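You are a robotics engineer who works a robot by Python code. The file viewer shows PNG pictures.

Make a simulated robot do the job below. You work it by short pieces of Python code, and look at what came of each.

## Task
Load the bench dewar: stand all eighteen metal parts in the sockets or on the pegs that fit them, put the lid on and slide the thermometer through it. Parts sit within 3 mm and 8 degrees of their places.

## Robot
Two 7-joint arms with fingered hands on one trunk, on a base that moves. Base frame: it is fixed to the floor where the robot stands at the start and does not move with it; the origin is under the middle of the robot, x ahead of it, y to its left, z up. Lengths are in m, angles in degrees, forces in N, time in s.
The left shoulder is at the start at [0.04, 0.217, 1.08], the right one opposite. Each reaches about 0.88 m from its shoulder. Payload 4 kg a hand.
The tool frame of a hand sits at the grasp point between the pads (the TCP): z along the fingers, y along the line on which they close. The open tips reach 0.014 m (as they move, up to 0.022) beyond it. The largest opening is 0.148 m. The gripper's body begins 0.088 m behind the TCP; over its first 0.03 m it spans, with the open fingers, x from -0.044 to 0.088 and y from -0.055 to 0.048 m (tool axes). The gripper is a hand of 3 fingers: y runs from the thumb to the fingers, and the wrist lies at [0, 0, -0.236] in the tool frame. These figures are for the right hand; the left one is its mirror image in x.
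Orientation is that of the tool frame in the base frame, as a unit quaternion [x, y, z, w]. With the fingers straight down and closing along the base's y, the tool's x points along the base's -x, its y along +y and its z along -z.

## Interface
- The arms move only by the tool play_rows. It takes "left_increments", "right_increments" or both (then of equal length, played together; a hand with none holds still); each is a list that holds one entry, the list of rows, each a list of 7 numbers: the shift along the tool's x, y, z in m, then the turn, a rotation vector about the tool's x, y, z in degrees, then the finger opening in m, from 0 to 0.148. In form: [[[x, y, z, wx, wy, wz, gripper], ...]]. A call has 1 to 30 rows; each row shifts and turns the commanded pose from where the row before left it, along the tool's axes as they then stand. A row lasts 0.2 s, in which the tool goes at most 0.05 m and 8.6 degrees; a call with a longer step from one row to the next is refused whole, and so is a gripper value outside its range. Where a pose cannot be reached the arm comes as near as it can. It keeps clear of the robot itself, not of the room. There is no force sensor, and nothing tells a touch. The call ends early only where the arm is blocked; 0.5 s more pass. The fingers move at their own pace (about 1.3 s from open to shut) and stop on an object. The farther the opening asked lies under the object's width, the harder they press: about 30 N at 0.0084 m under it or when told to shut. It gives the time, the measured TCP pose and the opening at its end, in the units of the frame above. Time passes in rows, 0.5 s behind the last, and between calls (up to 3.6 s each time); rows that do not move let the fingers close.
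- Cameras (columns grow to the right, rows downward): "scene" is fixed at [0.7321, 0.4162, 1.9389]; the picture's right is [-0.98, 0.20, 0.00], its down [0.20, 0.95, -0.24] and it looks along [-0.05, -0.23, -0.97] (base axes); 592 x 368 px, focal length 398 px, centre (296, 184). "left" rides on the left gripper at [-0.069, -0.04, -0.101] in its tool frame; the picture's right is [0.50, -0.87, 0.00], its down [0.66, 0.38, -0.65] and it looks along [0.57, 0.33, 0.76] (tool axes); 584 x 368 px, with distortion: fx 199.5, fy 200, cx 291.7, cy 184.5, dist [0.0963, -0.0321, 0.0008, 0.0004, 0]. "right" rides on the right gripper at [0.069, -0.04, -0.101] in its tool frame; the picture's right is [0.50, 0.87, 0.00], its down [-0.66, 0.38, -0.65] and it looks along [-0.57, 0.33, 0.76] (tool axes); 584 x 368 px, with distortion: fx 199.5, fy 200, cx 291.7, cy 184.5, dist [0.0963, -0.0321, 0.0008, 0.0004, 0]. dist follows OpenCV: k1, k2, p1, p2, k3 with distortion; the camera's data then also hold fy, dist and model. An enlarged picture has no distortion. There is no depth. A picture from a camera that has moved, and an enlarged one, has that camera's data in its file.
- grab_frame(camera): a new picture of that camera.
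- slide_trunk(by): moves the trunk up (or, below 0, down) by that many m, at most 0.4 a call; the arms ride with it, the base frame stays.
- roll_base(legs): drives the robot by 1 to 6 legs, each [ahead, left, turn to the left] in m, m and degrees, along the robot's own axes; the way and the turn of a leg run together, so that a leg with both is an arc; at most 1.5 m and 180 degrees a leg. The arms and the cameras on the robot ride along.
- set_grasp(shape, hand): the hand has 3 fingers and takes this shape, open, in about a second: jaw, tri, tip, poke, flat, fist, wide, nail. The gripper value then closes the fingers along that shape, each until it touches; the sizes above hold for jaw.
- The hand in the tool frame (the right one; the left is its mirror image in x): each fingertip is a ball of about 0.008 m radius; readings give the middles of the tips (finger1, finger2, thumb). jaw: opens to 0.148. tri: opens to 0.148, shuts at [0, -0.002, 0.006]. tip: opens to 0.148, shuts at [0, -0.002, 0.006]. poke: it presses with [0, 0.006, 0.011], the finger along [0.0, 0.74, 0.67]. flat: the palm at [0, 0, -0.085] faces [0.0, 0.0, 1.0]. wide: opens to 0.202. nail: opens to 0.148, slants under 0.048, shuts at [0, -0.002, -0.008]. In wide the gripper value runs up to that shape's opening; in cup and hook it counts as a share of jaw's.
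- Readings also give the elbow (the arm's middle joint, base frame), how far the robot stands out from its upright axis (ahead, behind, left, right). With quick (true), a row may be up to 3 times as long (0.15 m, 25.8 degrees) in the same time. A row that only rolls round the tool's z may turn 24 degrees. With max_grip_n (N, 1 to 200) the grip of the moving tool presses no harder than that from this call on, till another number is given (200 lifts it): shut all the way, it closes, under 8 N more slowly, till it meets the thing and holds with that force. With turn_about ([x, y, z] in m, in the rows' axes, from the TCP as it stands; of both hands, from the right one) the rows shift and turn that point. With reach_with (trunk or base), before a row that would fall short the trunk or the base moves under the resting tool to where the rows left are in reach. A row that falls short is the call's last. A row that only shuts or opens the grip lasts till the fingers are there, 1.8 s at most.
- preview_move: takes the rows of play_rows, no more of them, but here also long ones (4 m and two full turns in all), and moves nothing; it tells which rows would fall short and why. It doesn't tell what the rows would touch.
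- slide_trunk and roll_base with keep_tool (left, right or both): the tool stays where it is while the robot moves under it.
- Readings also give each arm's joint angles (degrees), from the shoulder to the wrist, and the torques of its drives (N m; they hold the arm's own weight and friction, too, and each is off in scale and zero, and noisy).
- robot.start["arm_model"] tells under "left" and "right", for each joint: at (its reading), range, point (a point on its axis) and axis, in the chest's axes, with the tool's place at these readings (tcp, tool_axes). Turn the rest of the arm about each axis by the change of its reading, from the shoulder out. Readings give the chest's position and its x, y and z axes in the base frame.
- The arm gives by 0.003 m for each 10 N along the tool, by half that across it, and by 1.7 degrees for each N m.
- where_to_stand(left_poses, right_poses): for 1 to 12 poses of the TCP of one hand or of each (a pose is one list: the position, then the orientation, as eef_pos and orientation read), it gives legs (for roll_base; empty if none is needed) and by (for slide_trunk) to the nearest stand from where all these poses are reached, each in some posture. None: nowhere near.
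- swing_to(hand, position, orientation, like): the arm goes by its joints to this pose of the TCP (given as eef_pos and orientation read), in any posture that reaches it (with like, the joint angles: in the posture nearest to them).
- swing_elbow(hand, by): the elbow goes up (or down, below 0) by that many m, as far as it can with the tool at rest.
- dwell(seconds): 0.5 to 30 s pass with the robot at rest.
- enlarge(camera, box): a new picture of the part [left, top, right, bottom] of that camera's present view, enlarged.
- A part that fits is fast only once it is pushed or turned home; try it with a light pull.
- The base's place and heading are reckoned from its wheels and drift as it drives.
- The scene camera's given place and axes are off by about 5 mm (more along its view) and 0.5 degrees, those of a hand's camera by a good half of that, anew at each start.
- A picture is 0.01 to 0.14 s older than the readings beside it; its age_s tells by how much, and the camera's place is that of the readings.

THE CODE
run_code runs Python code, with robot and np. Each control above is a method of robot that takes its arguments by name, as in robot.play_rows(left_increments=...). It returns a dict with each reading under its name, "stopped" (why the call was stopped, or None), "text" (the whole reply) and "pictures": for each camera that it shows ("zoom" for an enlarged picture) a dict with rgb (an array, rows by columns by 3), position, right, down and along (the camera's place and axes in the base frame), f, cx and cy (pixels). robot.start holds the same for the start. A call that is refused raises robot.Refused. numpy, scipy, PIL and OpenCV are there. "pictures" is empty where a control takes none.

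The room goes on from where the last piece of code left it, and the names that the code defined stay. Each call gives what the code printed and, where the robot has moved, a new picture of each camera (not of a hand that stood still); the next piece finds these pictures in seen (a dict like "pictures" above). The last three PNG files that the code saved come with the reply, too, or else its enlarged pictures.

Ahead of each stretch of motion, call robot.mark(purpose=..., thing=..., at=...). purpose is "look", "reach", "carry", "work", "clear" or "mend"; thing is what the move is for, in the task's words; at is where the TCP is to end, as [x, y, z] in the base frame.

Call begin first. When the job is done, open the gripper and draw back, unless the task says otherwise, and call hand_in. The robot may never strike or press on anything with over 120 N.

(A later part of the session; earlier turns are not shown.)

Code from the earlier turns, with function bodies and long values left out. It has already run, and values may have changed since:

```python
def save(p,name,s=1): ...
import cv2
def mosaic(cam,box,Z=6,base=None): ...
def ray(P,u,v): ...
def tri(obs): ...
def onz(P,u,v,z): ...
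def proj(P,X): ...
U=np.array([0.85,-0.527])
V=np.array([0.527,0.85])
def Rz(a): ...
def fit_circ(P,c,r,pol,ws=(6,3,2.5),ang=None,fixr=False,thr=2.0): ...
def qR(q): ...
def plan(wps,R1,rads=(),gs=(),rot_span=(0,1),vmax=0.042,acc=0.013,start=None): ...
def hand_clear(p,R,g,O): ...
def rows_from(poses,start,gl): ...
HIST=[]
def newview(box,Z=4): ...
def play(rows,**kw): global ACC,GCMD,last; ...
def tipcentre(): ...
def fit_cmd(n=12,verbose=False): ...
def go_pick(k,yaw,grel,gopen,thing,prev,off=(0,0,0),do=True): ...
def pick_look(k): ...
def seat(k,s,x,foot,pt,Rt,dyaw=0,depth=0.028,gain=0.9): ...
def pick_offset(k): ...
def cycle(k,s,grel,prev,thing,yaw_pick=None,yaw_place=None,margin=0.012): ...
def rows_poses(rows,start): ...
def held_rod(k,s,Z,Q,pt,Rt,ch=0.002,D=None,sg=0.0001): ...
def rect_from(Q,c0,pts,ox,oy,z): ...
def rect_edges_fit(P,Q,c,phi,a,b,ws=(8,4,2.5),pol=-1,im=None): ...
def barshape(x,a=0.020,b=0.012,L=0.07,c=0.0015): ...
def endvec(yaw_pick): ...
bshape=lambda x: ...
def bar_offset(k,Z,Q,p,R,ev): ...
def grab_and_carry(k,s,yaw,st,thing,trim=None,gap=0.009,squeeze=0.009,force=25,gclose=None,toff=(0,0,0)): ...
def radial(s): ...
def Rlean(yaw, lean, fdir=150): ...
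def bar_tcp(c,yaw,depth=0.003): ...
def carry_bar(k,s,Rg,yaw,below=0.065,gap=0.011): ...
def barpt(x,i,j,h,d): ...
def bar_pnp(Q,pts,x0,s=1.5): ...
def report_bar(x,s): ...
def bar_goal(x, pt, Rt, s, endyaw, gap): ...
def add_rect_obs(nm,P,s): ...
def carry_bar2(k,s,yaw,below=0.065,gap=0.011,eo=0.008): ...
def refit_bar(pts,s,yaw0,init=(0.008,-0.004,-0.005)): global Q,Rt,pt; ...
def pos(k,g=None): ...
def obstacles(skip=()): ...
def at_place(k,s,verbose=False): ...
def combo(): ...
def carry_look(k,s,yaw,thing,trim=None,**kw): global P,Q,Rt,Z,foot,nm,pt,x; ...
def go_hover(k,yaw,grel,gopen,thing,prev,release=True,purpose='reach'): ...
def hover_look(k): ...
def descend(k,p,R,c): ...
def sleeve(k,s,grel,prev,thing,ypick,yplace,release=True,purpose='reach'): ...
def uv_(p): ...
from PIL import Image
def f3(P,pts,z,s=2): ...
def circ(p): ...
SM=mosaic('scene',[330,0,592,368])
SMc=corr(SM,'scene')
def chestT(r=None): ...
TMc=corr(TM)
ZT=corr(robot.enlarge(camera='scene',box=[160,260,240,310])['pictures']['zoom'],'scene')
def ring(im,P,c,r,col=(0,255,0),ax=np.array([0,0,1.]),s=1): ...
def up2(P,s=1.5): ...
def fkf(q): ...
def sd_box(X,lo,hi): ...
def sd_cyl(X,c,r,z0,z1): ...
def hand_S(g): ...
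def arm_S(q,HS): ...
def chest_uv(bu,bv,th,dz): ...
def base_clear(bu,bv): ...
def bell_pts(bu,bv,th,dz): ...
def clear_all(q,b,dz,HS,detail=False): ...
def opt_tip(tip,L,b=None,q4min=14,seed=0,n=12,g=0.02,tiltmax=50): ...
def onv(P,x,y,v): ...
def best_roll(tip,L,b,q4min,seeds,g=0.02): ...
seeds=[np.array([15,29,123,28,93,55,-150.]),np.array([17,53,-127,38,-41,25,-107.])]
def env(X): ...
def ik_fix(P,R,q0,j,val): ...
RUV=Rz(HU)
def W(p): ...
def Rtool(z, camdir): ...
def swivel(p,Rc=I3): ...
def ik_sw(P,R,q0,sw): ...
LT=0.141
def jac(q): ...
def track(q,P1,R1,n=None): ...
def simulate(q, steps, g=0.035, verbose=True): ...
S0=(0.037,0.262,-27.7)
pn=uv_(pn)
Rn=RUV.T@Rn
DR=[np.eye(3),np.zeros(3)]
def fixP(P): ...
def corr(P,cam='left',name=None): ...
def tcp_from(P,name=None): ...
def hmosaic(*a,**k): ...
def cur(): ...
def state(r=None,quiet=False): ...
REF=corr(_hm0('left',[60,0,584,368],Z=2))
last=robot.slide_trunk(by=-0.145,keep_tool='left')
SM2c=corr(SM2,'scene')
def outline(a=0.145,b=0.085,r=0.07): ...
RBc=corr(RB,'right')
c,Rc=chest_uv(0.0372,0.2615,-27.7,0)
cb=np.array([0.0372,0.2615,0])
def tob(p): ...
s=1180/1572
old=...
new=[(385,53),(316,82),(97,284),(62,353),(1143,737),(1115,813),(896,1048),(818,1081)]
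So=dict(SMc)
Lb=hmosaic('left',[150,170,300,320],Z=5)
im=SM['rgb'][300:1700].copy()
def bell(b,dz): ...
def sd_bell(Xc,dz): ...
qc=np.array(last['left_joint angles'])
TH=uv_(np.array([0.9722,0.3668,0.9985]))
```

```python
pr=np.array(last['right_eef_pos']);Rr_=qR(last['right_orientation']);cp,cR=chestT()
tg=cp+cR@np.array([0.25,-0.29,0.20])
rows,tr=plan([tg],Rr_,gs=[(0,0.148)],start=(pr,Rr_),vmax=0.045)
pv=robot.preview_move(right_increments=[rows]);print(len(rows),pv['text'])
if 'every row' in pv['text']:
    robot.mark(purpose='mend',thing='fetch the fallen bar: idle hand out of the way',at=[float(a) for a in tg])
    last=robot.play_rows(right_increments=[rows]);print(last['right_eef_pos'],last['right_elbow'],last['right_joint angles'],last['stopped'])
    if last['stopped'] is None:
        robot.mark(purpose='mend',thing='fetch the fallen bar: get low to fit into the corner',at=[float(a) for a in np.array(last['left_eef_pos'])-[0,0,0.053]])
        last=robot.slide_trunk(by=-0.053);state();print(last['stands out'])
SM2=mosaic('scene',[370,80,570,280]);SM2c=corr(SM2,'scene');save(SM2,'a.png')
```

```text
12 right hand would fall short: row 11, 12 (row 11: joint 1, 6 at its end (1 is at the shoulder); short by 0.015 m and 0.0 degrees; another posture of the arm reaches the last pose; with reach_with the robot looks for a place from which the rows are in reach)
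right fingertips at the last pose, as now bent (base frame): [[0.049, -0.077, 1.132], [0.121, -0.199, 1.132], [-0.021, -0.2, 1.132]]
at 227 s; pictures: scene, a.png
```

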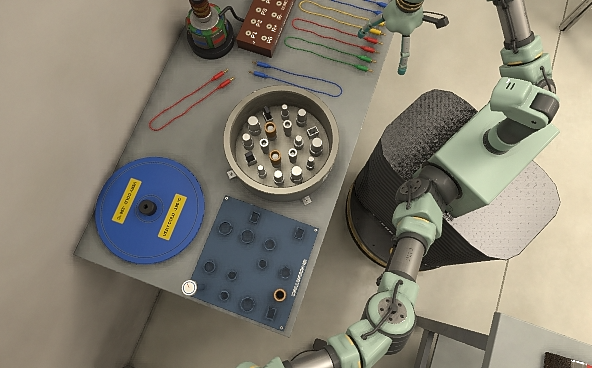

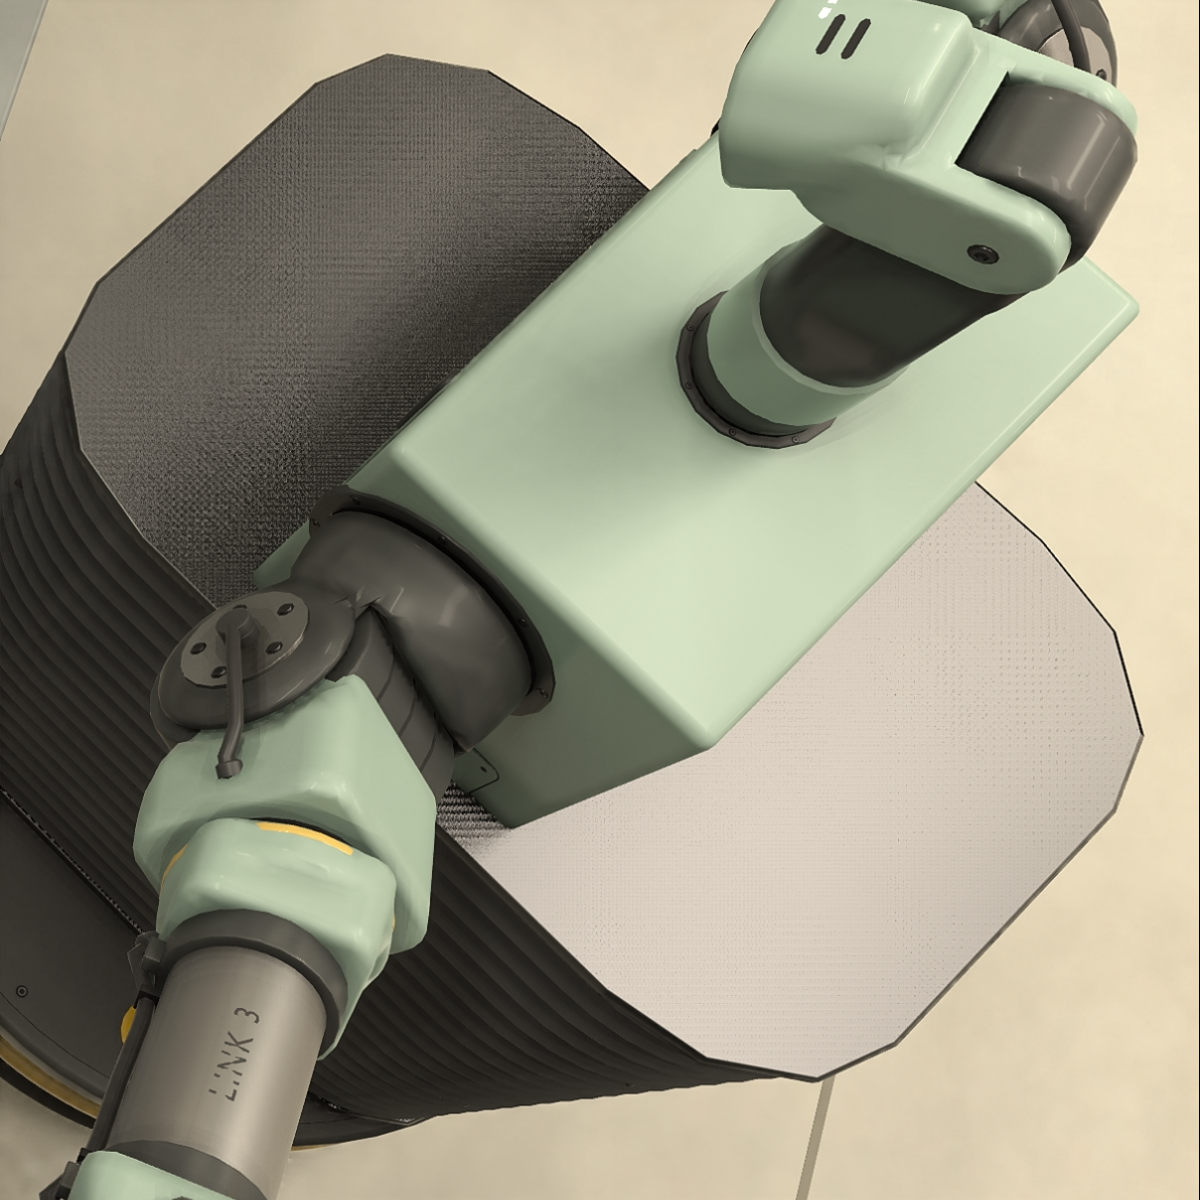

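```python
for t in ([0.29,-0.32,0.15],[0.28,-0.33,0.12],[0.27,-0.34,0.09]):
    tg=cp+cR@np.array(t)
    rows,tr=plan([tg],Rr_,gs=[(0,0.148)],start=(pr,Rr_),vmax=0.045)
    pv=robot.preview_move(right_increments=[rows]);print(t,len(rows),pv['text'][:150])
    if 'every row' in pv['text']: break
if 'every row' in pv['text']:
    robot.mark(purpose='mend',thing='fetch the fallen bar: idle hand out of the way',at=[float(a) for a in tg])
    last=robot.play_rows(right_increments=[rows]);print(last['right_eef_pos'],last['right_elbow'],last['right_joint angles'],last['stopped'])
    if last['stopped'] is None:
        robot.mark(purpose='mend',thing='fetch the fallen bar: get low to fit into the corner',at=[float(a) for a in np.array(last['left_eef_pos'])-[0,0,0.053]])
        last=robot.slide_trunk(by=-0.053);state();print(last['stands out'])
        SM2=mosaic('scene',[370,80,570,280]);SM2c=corr(SM2,'scene');save(SM2,'a.png')
```

```text
[0.29, -0.32, 0.15] 11 every row is in reach
right fingertips at the last pose, as now bent (base frame): [[0.044, -0.127, 1.082], [0.116, -0.249, 1.082], [-0.026, -0.25, 1.
[0.0462, -0.2085, 1.0865] [-0.184, -0.1434, 1.1752] [165.8, 50.4, -118.0, 97.5, -111.2, 161.2, 66.4] None
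base [  0.0372   0.2615 -27.7011] chest [0.0408 0.2618 0.8803] travel [-0.052, 0.454] q [  32.5  130.7  -48.4   48.6 -112.9  114.2  -47.1] sw 70 stop None
  tcp [0.4188 1.0002 0.9456] elbow [0.222 0.742 1.078] {} {'pedal': 0.401, 'leg': 0.388, 't2': 0.187}
[0.372, 0.276, 0.886, 0.558]
at 232 s; pictures: scene, right, left, a.png
```

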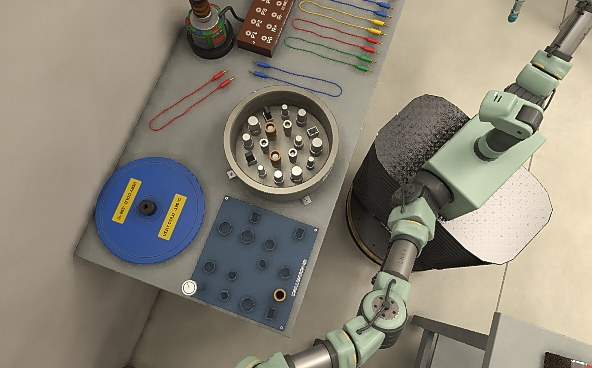

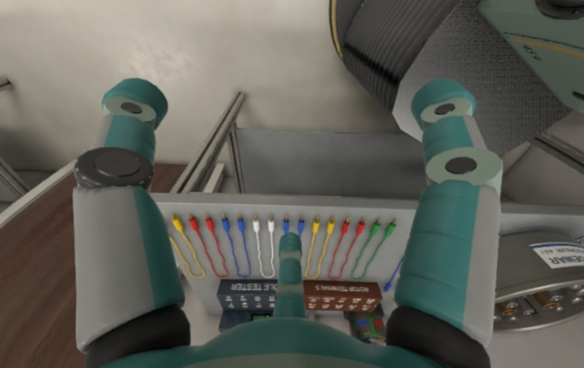

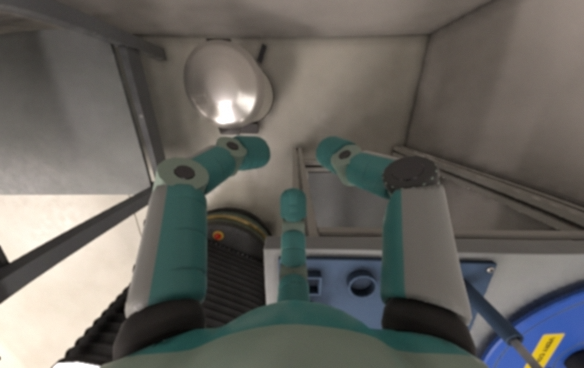

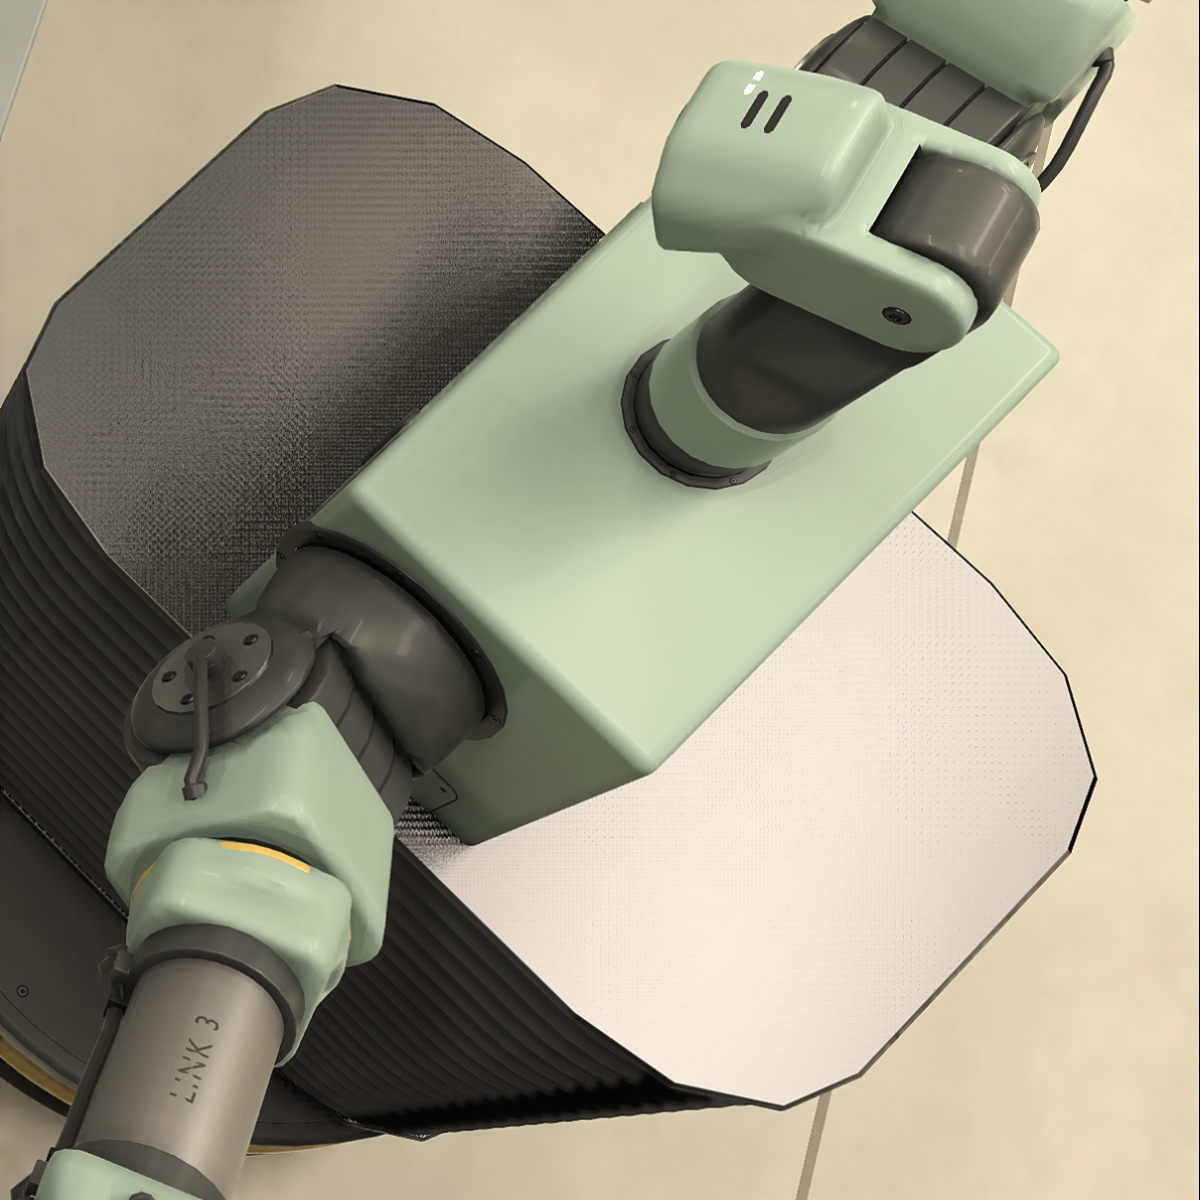

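```python
new=[(336,85),(268,113),(57,303),(26,371),(1096,779),(1071,851),(861,1077),(783,1108),(45,466),(675,1083),(1067,676),(433,103)]
print([np.round(tob(onz(SM2c,*a,0.749))[:2],3).tolist() for a in new])
RB=hmosaic('right',[160,70,440,220],Z=4);RBc=corr(RB,'right');save(RB,'b.png');print(uv_(RBc['position']))
LB=hmosaic('left',[285,130,440,260],Z=6);LBc=corr(LB);save(LB,'a.png');print(uv_(LBc['position']))
```

```text
[[0.26, -0.12], [0.273, -0.081], [0.274, 0.08], [0.258, 0.119], [-0.256, -0.12], [-0.271, -0.082], [-0.272, 0.08], [-0.256, 0.119], [0.215, 0.149], [-0.212, 0.148], [-0.213, -0.151], [0.217, -0.15]]
[ 0.0626 -0.1574  1.1308]
[0.4191 1.0422 1.0704]
at 232 s; pictures: b.png, a.png
```

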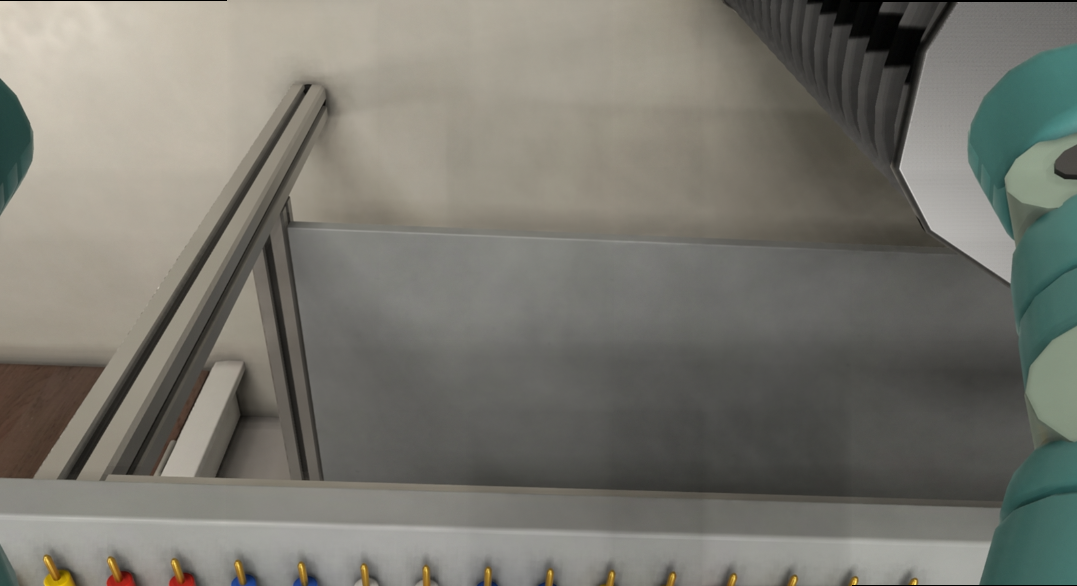

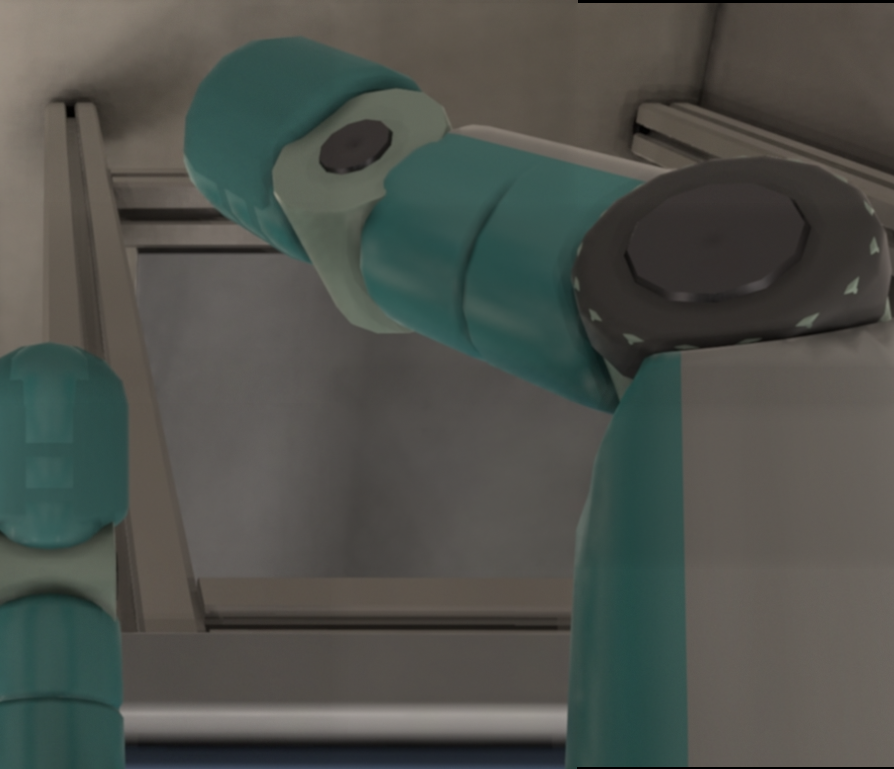

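```python
print('leg foot',f3(LBc,[(50,102),(97,102)],0,1))
print('end rail',[onv(LBc,150,y,0.851) for y in (175,222,248)])
for z in (0.18,0.22,0.26,0.30): print(z,'shelf edge',np.round(f3(RBc,[(292,222),(600,237),(945,249)],z,1),3).tolist(),'left',np.round(f3(LBc,[(137,252)],z,1),3).tolist())
print('right leg foot',f3(RBc,[(296,85),(322,85),(328,106)],0,1))
def onu(P,x,y,u):
    o,d=ray(P,x,y);o=uv_(o);d=np.array([d[:2]@U,d[:2]@V,d[2]]);return o+d*(u-o[0])/d[0]
print('front top',onu(RBc,500,527,0.379),onu(RBc,500,491,0.379),'rail',onu(RBc,500,486,0.417))
```

```text
leg foot [[0.422  0.8532 0.    ]
 [0.4639 0.853  0.    ]]
end rail [array([0.4894, 0.851 , 0.2711]), array([0.4798, 0.851 , 0.3892]), array([0.4756, 0.851 , 0.4417])]
0.18 shelf edge [[0.52, -0.415, 0.18], [0.527, -0.022, 0.18], [0.527, 0.428, 0.18]] left [[0.489, 0.768, 0.18]]
0.22 shelf edge [[0.501, -0.404, 0.22], [0.507, -0.028, 0.22], [0.508, 0.404, 0.22]] left [[0.486, 0.781, 0.22]]
0.26 shelf edge [[0.482, -0.393, 0.26], [0.488, -0.033, 0.26], [0.488, 0.379, 0.26]] left [[0.483, 0.793, 0.26]]
0.3 shelf edge [[0.463, -0.382, 0.3], [0.468, -0.039, 0.3], [0.469, 0.354, 0.3]] left [[0.479, 0.805, 0.3]]
right leg foot [[ 0.4093 -0.4302  0.    ]
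 [ 0.408  -0.3952  0.    ]
 [ 0.4352 -0.3902  0.    ]]
front top [ 0.379  -0.1501  0.8329] [ 0.379  -0.1503  0.805 ] rail [ 0.417  -0.1495  0.7612]
at 232 s; pictures: none, as the robot has not moved
```

```python
_env1=env
def env(X):
    e=_env1(X);e['shelf']=sd_box(X,[0.475,-1,0.268],[1.1,0.855,0.32]);return e
def leg_to(b1):
    q,b0,dz=state(quiet=True);x,y,h=last['robot x, y, heading'];b0=np.r_[uv_(DR[0]@np.array([x,y,0])+DR[1])[:2],b0[2]]
    th=b1[2]-b0[2];d=Rz(-(b0[2]+th/2))@np.r_[np.array(b1[:2])-b0[:2],0]/np.sinc(th/360)
    return [float(d[0]),float(d[1]),float(th)],b0
B1=(0.135,0.56,-16.5);lg,b0=leg_to(B1);print(lg,b0)
q=np.array(last['left_joint angles']);pn,Rn,_=cur();pn=uv_(pn);Rn=RUV.T@Rn
for t in (0.25,0.5,0.75,1,1.22):
    b=tuple(b0+(np.array(B1)-b0)*t);q=simulate(q,[(pn,Rn,b,-0.199)]);c,Rc=chest_uv(*b,-0.199);print('     elbow',np.round(c+Rc@fkf(q)[2][3],2),bell(b,-0.199),{k:round(v,3) for k,v in base_clear(*b[:2]).items()})
robot.mark(purpose='mend',thing='fetch the fallen bar: roll into the corner',at=[float(a) for a in last['left_eef_pos']])
last=robot.roll_base(legs=[lg],keep_tool='left');state();print(last['clock'],last['stands out'])
```

```text
[-0.021750475468393163, 0.31387046580514083, 11.201087175705574] [  0.0372   0.2615 -27.7011]
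   [0.42 1.   0.95] [  0.06   0.34 -24.9 ] -0.199 [  38.  138.  -45.   76. -114.  116.  -30.] err 0.0000 sw 72 None None
     elbow [0.17 0.81 1.09] {} {'pedal': 0.323, 'leg': 0.313, 't2': 0.131}
   [0.42 1.   0.95] [  0.09   0.41 -22.1 ] -0.199 [  40.  141.  -38.   95. -113.  120.  -17.] err 0.0000 sw 74 None None
     elbow [0.15 0.88 1.1 ] {'rail': 0.05} {'pedal': 0.246, 'leg': 0.239, 't2': 0.083}
   [0.42 1.   0.95] [  0.11   0.49 -19.3 ] -0.199 [  40.  142.  -28.  110. -110.  125.   -6.] err 0.0000 sw 76 None None
     elbow [0.15 0.95 1.11] {'rail': 0.03, 't2': 0.039} {'pedal': 0.169, 'leg': 0.167, 't2': 0.048}
   [0.42 1.   0.95] [  0.14   0.56 -16.5 ] -0.199 [  37.  141.  -14.  121. -104.  129.    6.] err 0.0000 sw 76 top (0.075, 0)
     elbow [0.16 1.02 1.12] {'rail': 0.02, 't2': 0.03, 'shelf': 0.055} {'pedal': 0.093, 'leg': 0.098, 't2': 0.029}
   [0.42 1.   0.95] [  0.16   0.63 -14.04] -0.199 [ 30. 139.   3. 128. -96. 130.  20.] err 0.0000 sw 73 top (0.062, 0)
     elbow [0.19 1.08 1.14] {'rail': 0.02, 't2': 0.032, 'shelf': 0.034} {'pedal': 0.026, 'leg': 0.041, 't2': 0.029}
base [  0.1369   0.5606 -16.2011] chest [0.1379 0.5614 0.8801] travel [-0.051, 0.454] q [  37.   142.6  -14.6  121.  -102.4  127.6    6.6] sw 74 stop None
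  tcp [0.416  1.0027 0.945 ] elbow [0.155 1.017 1.127] {'top': (0.077, 0)} {'pedal': 0.092, 'leg': 0.096, 't2': 0.031}
239.2 [0.372, 0.276, 0.563, 0.559]
at 239 s; pictures: scene, right, left
```

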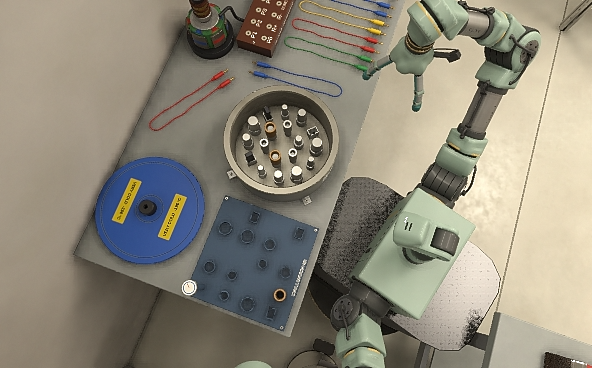

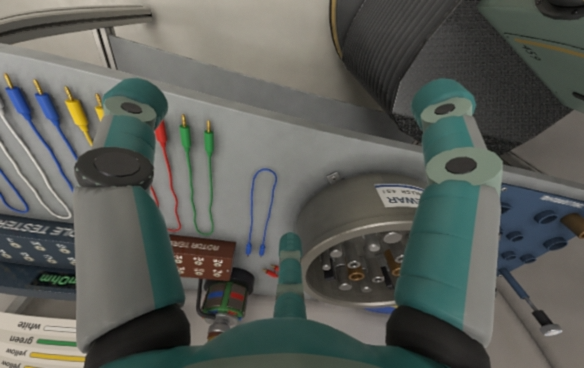

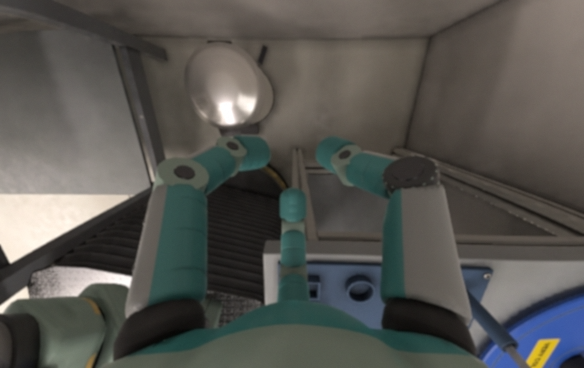

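```python
def ortho(Q,u0,u1,v0,v1,z,res):
    uu,vv=np.meshgrid(np.arange(u0,u1,res),np.arange(v1,v0,-res));X=np.c_[uu.ravel(),vv.ravel(),np.full(uu.size,z)]@RUV.T
    px=proj(Q,X).astype(np.float32);return cv2.remap(Q['rgb'],px[:,0].reshape(uu.shape),px[:,1].reshape(uu.shape),cv2.INTER_LINEAR)
def shift(A,B,res,m=20):
    a=cv2.GaussianBlur(A.mean(2).astype(np.float32),(0,0),1.2);b=cv2.GaussianBlur(B.mean(2).astype(np.float32),(0,0),1.2)
    ga=np.dstack([cv2.Sobel(a,cv2.CV_32F,1,0),cv2.Sobel(a,cv2.CV_32F,0,1)]);gb=np.dstack([cv2.Sobel(b,cv2.CV_32F,1,0),cv2.Sobel(b,cv2.CV_32F,0,1)])
    s=cv2.matchTemplate(gb,ga[m:-m,m:-m],cv2.TM_CCORR_NORMED);y,x=np.unravel_index(s.argmax(),s.shape)
    sub=lambda l,c,r:0.5*(l-r)/(l-2*c+r)
    if 0<x<2*m and 0<y<2*m: x,y,sc=x+sub(*s[y,x-1:x+2]),y+sub(*s[y-1:y+2,x]),s[y,x]
    else: sc=0
    return np.array([(x-m)*res,-(y-m)*res]),float(sc)
N1=hmosaic('left',[140,10,560,330],Z=3);N1c=corr(N1);save(N1,'a.png',0.9)
for nm_,(u,v,z,h,res) in {'bar':(0.29,1.28,0.006,0.08,0.001),'room corner':(1.0,1.32,0,0.12,0.0015),'leg':(0.44,0.86,0,0.06,0.001),'t2 leg':(-0.15,1.26,0,0.09,0.0012),'ring':(0.49,0.83,0.862,0.035,0.0005),'corner':(0.385,0.862,0.846,0.02,0.0003),'screw':(0.68,0.85,0.856,0.02,0.0003)}.items():
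    A=ortho(REF,u-h,u+h,v-h,v+h,z,res);B=ortho(N1c,u-h,u+h,v-h,v+h,z,res);d,sc=shift(A,B,res);print(nm_,np.round(d*1000,1),round(sc,2))
```

```text
bar [-3.1 -6.7] 0.94
room corner [-1.8 -7.1] 0.96
leg [-2.2 -5.8] 0.91
t2 leg [-0.4 -5.8] 0.92
ring [-2.8 -5.9] 0.86
corner [-2.6 -4.8] 0.91
screw [-3.5 -5.4] 0.9
at 239 s; pictures: a.png
```

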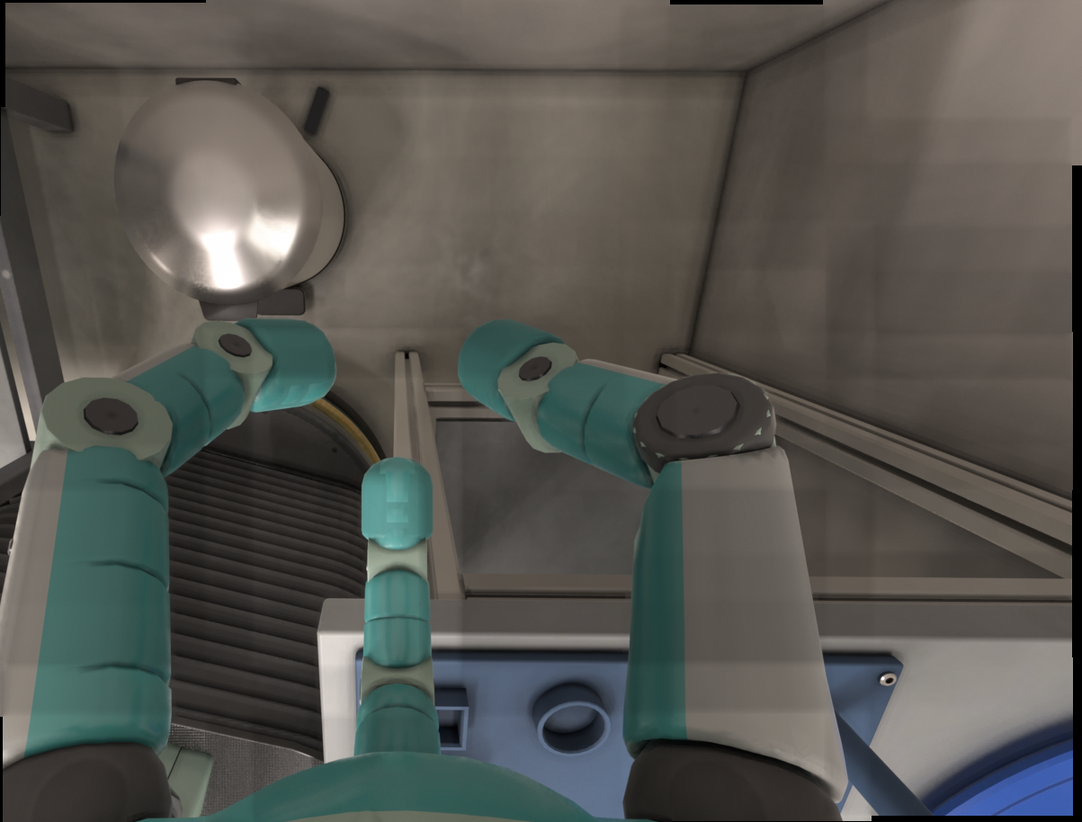

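```python
def add_drift(d_uv,dyaw=0,about=(0.45,0.85,0)):
    # seen = true + d  ->  correct
    c=W(about);R=Rz(-dyaw);t=c-R@c-W(np.r_[d_uv,0][:3])
    DR[0]=R@DR[0];DR[1]=R@DR[1]+t
add_drift([-0.0026,-0.0057]);state()
BC=(0.162,0.626,-16.5);lg,b0=leg_to(BC);print(lg,bell(BC,-0.2),bell(BC,-0.25),base_clear(*BC[:2]))
robot.mark(purpose='mend',thing='fetch the fallen bar: roll into the corner',at=[float(a) for a in last['left_eef_pos']])
last=robot.roll_base(legs=[lg],keep_tool='left');print(last['clock'],last['stands out'])
MARKS={'bar':(0.29,1.28,0.006,0.08,0.001),'room corner':(1.0,1.32,0,0.12,0.0015),'leg':(0.44,0.86,0,0.06,0.001),'t2 leg':(-0.15,1.26,0,0.09,0.0012),'ring':(0.49,0.83,0.862,0.035,0.0005),'corner':(0.385,0.862,0.846,0.02,0.0003),'screw':(0.68,0.85,0.856,0.02,0.0003)}
N1=hmosaic('left',[140,10,560,330],Z=3);N1c=corr(N1);save(N1,'a.png',0.9)
for nm_,(u,v,z,h,res) in MARKS.items():
    A=ortho(REF,u-h,u+h,v-h,v+h,z,res);B=ortho(N1c,u-h,u+h,v-h,v+h,z,res);d,sc=shift(A,B,res);print(nm_,np.round(d*1000,1),round(sc,2))
state();
```

```text
base [  0.1395   0.5663 -16.2011] chest [0.1405 0.5671 0.8801] travel [-0.051, 0.454] q [  37.   142.6  -14.6  121.  -102.4  127.6    6.6] sw 74 stop None
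  tcp [0.4186 1.0084 0.945 ] elbow [0.158 1.023 1.127] {'top': (0.075, 0)} {'pedal': 0.086, 'leg': 0.091, 't2': 0.031}
[0.004809730054739078, 0.06360486887508801, -0.2989128242944261] {'rail': 0.021, 't2': 0.037, 'shelf': 0.028} {'t2': 0.027, 'shelf': 0.017} {'pedal': 0.02600000000000008, 'leg': 0.036373174264372365, 't2': 0.03425795719046432}
241.5 [0.372, 0.276, 0.512, 0.56]
bar [-1.7 -3. ] 0.92
room corner [-0.1 -3.7] 0.96
leg [-0.2 -2.3] 0.86
t2 leg [ 1.2 -2.9] 0.9
ring [ 0.1 -1.6] 0.87
corner [ 0.2 -0.6] 0.9
screw [-0.8 -0.9] 0.9
base [  0.1652   0.6235 -16.5011] chest [0.1626 0.626  0.8797] travel [-0.051, 0.454] q [ 36.1 143.4  -4.1 128.3 -94.9 129.6  16.5] sw 74 stop None
  tcp [0.4182 1.008  0.9463] elbow [0.183 1.077 1.136] {'top': (0.052, 0)} {'pedal': 0.029, 'leg': 0.035, 't2': 0.038}
at 242 s; pictures: scene, right, a.png
```

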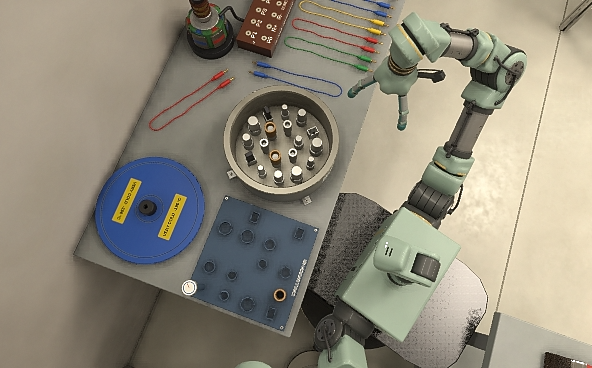

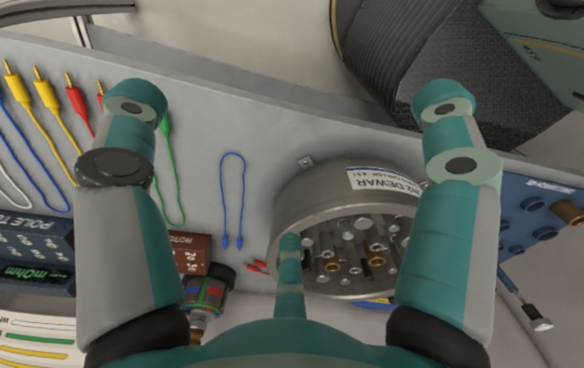

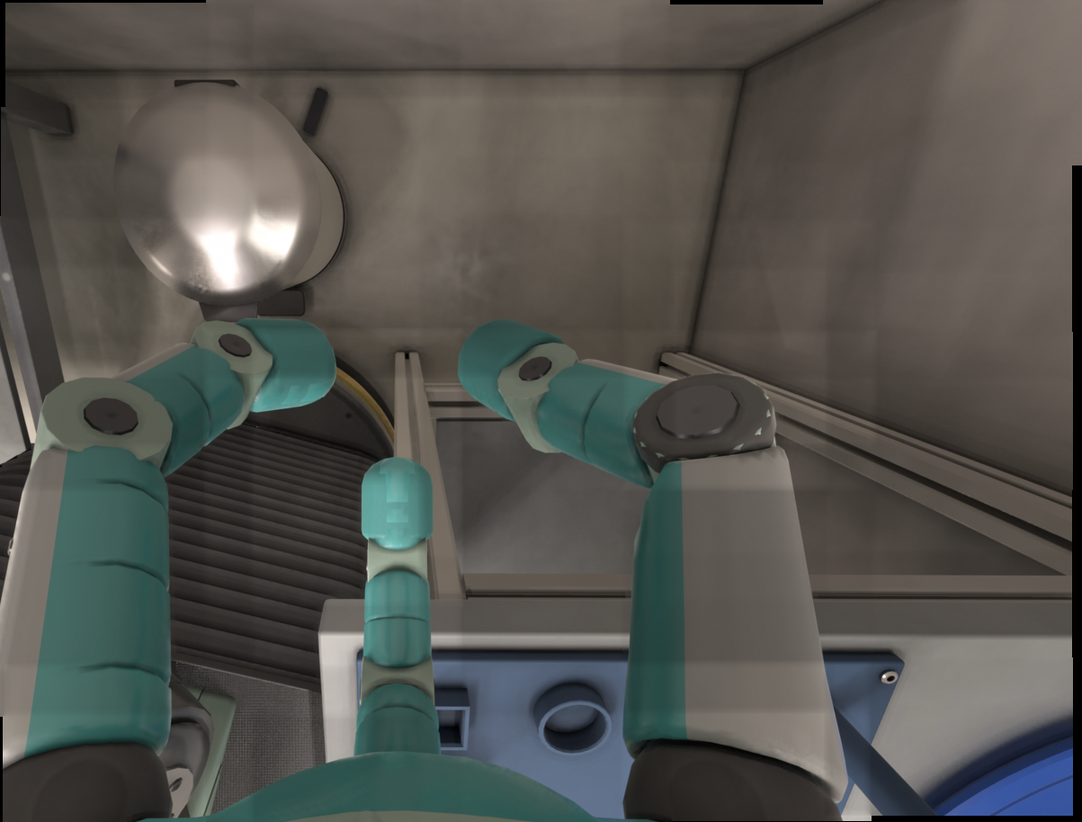

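```python
add_drift([0,-0.0012]);q,bb,dz=state()
HIST.clear();ACC=np.eye(4)
p,R,g=cur();pc,Rc_=tcp_from(robot.grab_frame(camera='left')['pictures']['left']);HIST.append((ACC.copy(),pc,Rc_,p,R))
def sim_rows(rows,st,g=0.035,q=None,dzo=0,L=None,verbose=True):
    q0,bb,dz=state(quiet=True);q=q0 if q is None else q;c,Rc=chest_uv(*bb,dz+dzo);HS=hand_S(g);worst={};emax=0
    if L: HS=np.r_[HS,[[0,0,z,0.004] for z in np.linspace(0.03,L-0.003,6)]]
    for i,(p,R,_) in enumerate(rows_poses(rows,st)[1::2]):
        o=track(q,Rc.T@(uv_(p)-c),Rc.T@RUV.T@R);q=o[-1][0];emax=max(emax,o[-1][1])
        for k,v in clear_all(q,bb,dz+dzo,HS,True).items():
            if k not in worst or v[0]<worst[k][0]: worst[k]=v+(i//2,)
    if verbose: print('sim q',np.round(q),'sw %.0f'%swivel(fkf(q)[2]),'elbow',np.round(c+Rc@fkf(q)[2][3],3),'err %.4f'%emax,worst)
    return q,min([v[0] for v in worst.values()]+[0.08])
def long_rows(poses,st,g):
    return rows_from([(W(p),RUV@R) for p,R in poses],st,[g]*len(poses))
st=fit_cmd(14);DN=(0,0,-1);up=np.array([0,0,0.051])
m,qb=best_roll(np.array([0.264,1.280,0.004]),LT,bb,30,seeds)[0];Rb=Rz(bb[2])@fkf(qb)[1];print(m,Rb[:,2],np.degrees(np.arctan2(*(Rb@[-0.069,-0.04,0])[1::-1])))
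ZR=Rb[:,2].copy();RR=Rb.copy()
seq=[((0.50,0.94,1.04),Rtool(DN,75)),((TH[0],TH[1],1.035),Rtool(DN,60)),((TH[0],TH[1],0.9975),Rtool(DN,60)),((TH[0],TH[1],1.076),Rtool(DN,60)),((0.57,0.98,1.07),Rtool(DN,45)),((0.48,1.14,0.98),Rtool(DN,25)),((0.47,1.17,0.8),Rtool(DN,0)),((0.47,1.17,0.6),Rtool(DN,-15)),((0.47,1.17,0.42),Rtool(DN,-15)),
     (np.array([0.45,1.18,0.27])+up,Rtool((-0.1,0.05,-1),-15)),(np.array([0.39,1.22,0.19])+up,Rtool((-0.3,0.15,-0.93),-15)),(np.array([0.264,1.280,0.03])-ZR*LT+up,RR),(np.array([0.264,1.280,0.004])-ZR*LT+up,RR),(np.array([0.264,1.280,-0.002])-ZR*LT+up,RR)]
rows=long_rows(seq,st,0.05);print(robot.preview_move(left_increments=[rows])['text'])
simulate(q,[(p,R,bb,dz) for p,R in seq]);
```

```text
base [  0.1652   0.6247 -16.5011] chest [0.1626 0.6272 0.8797] travel [-0.051, 0.454] q [ 36.1 143.4  -4.1 128.3 -94.9 129.6  16.5] sw 74 stop None
  tcp [0.4182 1.0092 0.9463] elbow [0.183 1.078 1.136] {'top': (0.052, 0)} {'pedal': 0.027, 'leg': 0.034, 't2': 0.038}
0.03516185746696124 [-0.3866  0.2013 -0.9001] -14.255494294276
every row is in reach
left fingertips at the last pose, as now bent (base frame): [[0.949, 0.902, 0.166], [0.908, 0.912, 0.181], [0.916, 0.872, 0.162]]
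   [0.5  0.94 1.04] [  0.16   0.63 -16.5 ] -0.19979999999999987 [ 17. 144.   8.  97. -83. 135.  -8.] err 0.0000 sw 67 top (0.052, 0)
   [0.63 0.82 1.03] [  0.16   0.63 -16.5 ] -0.19979999999999987 [-16. 146.  36.  78. -87. 133. -10.] err 0.0002 sw 59 top (0.052, 0)
   [0.63 0.82 1.  ] [  0.16   0.63 -16.5 ] -0.19979999999999987 [-18. 141.  39.  86. -86. 126.  -1.] err 0.0000 sw 63 top (0.052, 0)
   [0.63 0.82 1.08] [  0.16   0.63 -16.5 ] -0.19979999999999987 [ -21.  146.   47.   67. -109.  156.  -27.] err 0.0032 sw 68 top (0.052, 0)
   [0.57 0.98 1.07] [  0.16   0.63 -16.5 ] -0.19979999999999987 [   3.  139.   19.   75. -112.  158.  -63.] err 0.0000 sw 74 top (0.052, 0)
   [0.48 1.14 0.98] [  0.16   0.63 -16.5 ] -0.19979999999999987 [  35.  131.  -17.   87. -118.  151.  -95.] err 0.0000 sw 88 top (0.052, 0)
   [0.47 1.17 0.8 ] [  0.16   0.63 -16.5 ] -0.19979999999999987 [  69.  122.  -53.  107. -122.  132. -100.] err 0.0000 sw 96 top (0.052, 0)
   [0.47 1.17 0.6 ] [  0.16   0.63 -16.5 ] -0.19979999999999987 [  90.  121.  -99.  114. -124.   99.  -96.] err 0.0000 sw 84 top (0.052, 0)
   [0.47 1.17 0.42] [  0.16   0.63 -16.5 ] -0.19979999999999987 [ 111.  115. -143.  100. -126.   69.  -84.] err 0.0000 sw 69 top (0.052, 0)
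   [0.45 1.18 0.32] [  0.16   0.63 -16.5 ] -0.19979999999999987 [  65.   81. -146.   84.  -88.   19.  -62.] err 0.0000 sw 12 top (0.031, 1)
   [0.39 1.22 0.24] [  0.16   0.63 -16.5 ] -0.19979999999999987 [  35.   65. -132.   60.  -60.   24.  -85.] err 0.0000 sw -4 top (0.017, 1)
   [0.32 1.25 0.21] [  0.16   0.63 -16.5 ] -0.19979999999999987 [  18.   59. -122.   46.  -51.   27.  -97.] err 0.0000 sw -15 top (0.024, 1)
   [0.32 1.25 0.18] [  0.16   0.63 -16.5 ] -0.19979999999999987 [  11.   52. -115.   31.  -46.   34. -108.] err 0.0000 sw -13 top (0.027, 1)
   [0.32 1.25 0.18] [  0.16   0.63 -16.5 ] -0.19979999999999987 [   9.   50. -113.   25.  -45.   37. -112.] err 0.0000 sw -13 top (0.028, 1)
at 242 s; pictures: scene
```

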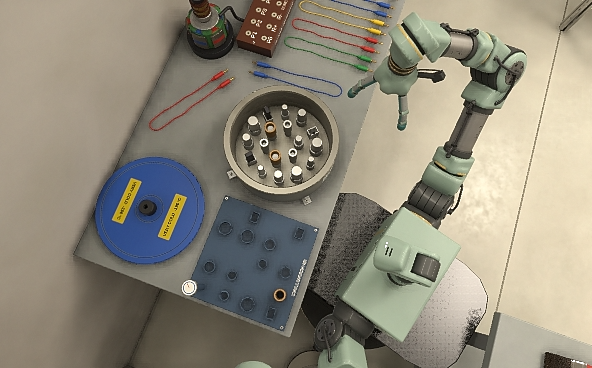

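```python
def prev_ok(rows):
    t=robot.preview_move(left_increments=[rows])['text']
    if 'every row' not in t: print(t)
    return 'every row' in t
st=fit_cmd(14)
rows,tr=plan([W((0.48,0.96,1.04)),W((TH[0],TH[1],1.045)),W((TH[0],TH[1],1.03))],RUV@Rtool(DN,60),rads=[0.06,(0.04,0.015)],rot_span=(0.05,0.75),gs=[(0,0.052)],start=st,acc=0.011)
_,cl=sim_rows(rows,st,0.052);print(len(rows),cl)
O=[('th',0.9722,0.3668,0.019,1.0)];print(min(hand_clear(p,R,0.052,O) for p,R,_ in rows_poses(rows,st)))
if prev_ok(rows) and cl>0.025:
    robot.mark(purpose='mend',thing='thermometer, to draw the fallen bar out with its stem',at=[float(a) for a in W((TH[0],TH[1],0.9975))])
    play(rows);state()
    nm,P=newview([150,20,440,250],Z=4);Q=corr(P);im=P['rgb'].copy()
    for d,r in [(0,0.0155),(0.002,0.0175),(0.012,0.0175)]: ring(im,Q,W(TH)-[0,0,d],r)
    Image.fromarray(im).save('a.png')
```

```text
sim q [-16. 145.  37.  79. -87. 132.  -9.] sw 60 elbow [0.418 0.976 1.173] err 0.0001 {'top': (0.052, 0, 0)}
12 0.052
(0.019770260040147165, 'th')
t 245.1 cam [0.974  0.3677 1.0288] eef [0.9733 0.367  1.0288] yaw 58.3 tilt [0.11 0.08] g 0.0521 q [-16.8, 143.4, 40.9, 80.2, -91.0, 135.2, -8.1] stop None
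base [  0.1651   0.6246 -16.5011] chest [0.1643 0.6254 0.88  ] travel [-0.051, 0.454] q [-16.8 143.4  40.9  80.2 -91.  135.2  -8.1] sw 64 stop None
  tcp [0.6339 0.8249 1.0288] elbow [0.429 0.987 1.166] {'top': (0.05, 0)} {'pedal': 0.027, 'leg': 0.035, 't2': 0.038}
at 245 s; pictures: scene, left, a.png
```

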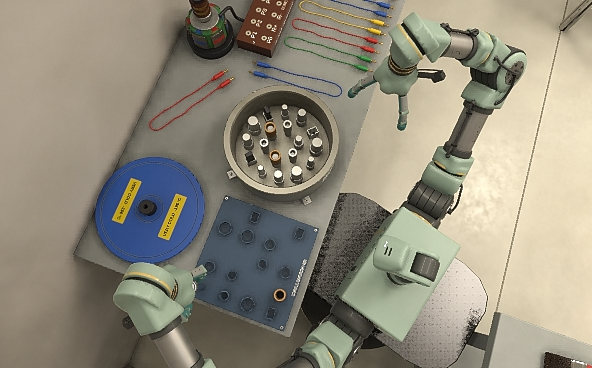

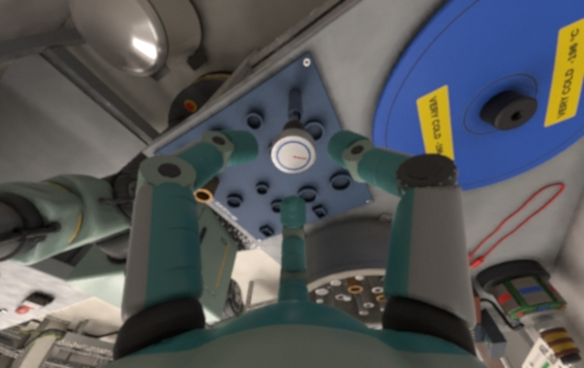

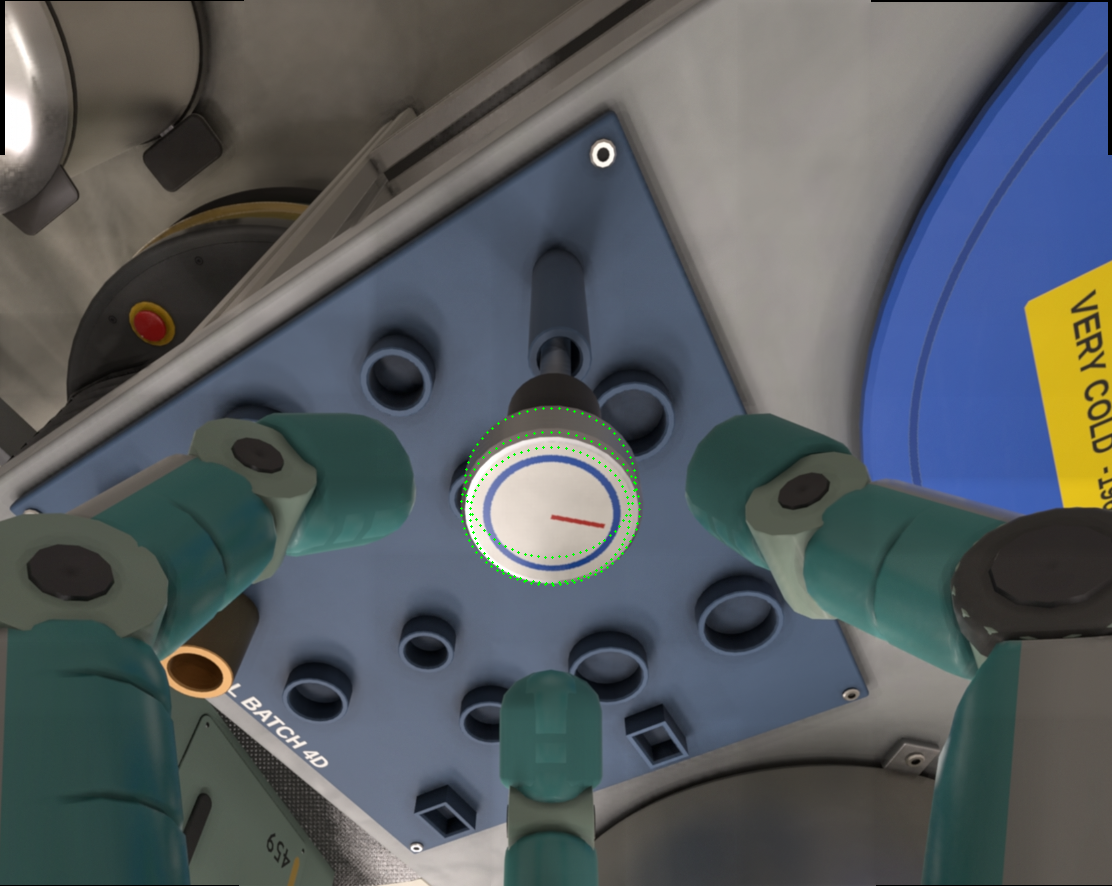

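```python
top3,e=tri([(TMc,426,622),(ZT,323/1.5,306/1.5),(Q,552,517)]);print('dial',top3,np.round(e,4))
for QQ in (TMc,ZT,Q):
    f=fit_circ(QQ,top3,0.0125,-1,ws=(4,3,2.5),thr=3);g=fit_circ(QQ,top3,0.0138,1,ws=(4,3,2.5),thr=3)
    print([None if a is None else (np.round(a['c'],4),round(a['r'],5),a['n']) for a in (f,g)])
Zh=hmosaic('left',[245,70,343,135],Z=6);Qh=corr(Zh);save(Zh,'b.png',1.6)
SW=mosaic('scene',[100,250,220,368]);SWc=corr(SW,'scene');im=SW['rgb'].copy()
q,bb,dz=state(quiet=True);S,_,_,_=arm_S(q,hand_S(0.052));c,Rc=chest_uv(*bb,dz);X=(S[:,:3]@Rc.T+c)@RUV.T
for (x,y),w,r in list(zip(proj(SWc,X),X,S[:,3]))[:12]:
    d=(w-SWc['position'])@SWc['along'];cv2.circle(im,(int(x),int(y)),int(r*SWc['f']/d),(255,255,0),1)
Image.fromarray(im).save('a.png')
```

```text
dial [0.9724 0.3666 0.9982] [0.0003 0.0005 0.0003]
[(array([0.9727, 0.366 , 0.9982]), np.float64(0.01248), 50), (array([0.9727, 0.366 , 0.9982]), np.float64(0.01382), 47)]
[(array([0.972 , 0.3666, 0.9982]), np.float64(0.01204), 72), (array([0.972 , 0.3666, 0.9982]), np.float64(0.01352), 72)]
[(array([0.973 , 0.3669, 0.9982]), np.float64(0.01186), 72), (array([0.973 , 0.3669, 0.9982]), np.float64(0.01328), 72)]
at 245 s; pictures: b.png, a.png
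```

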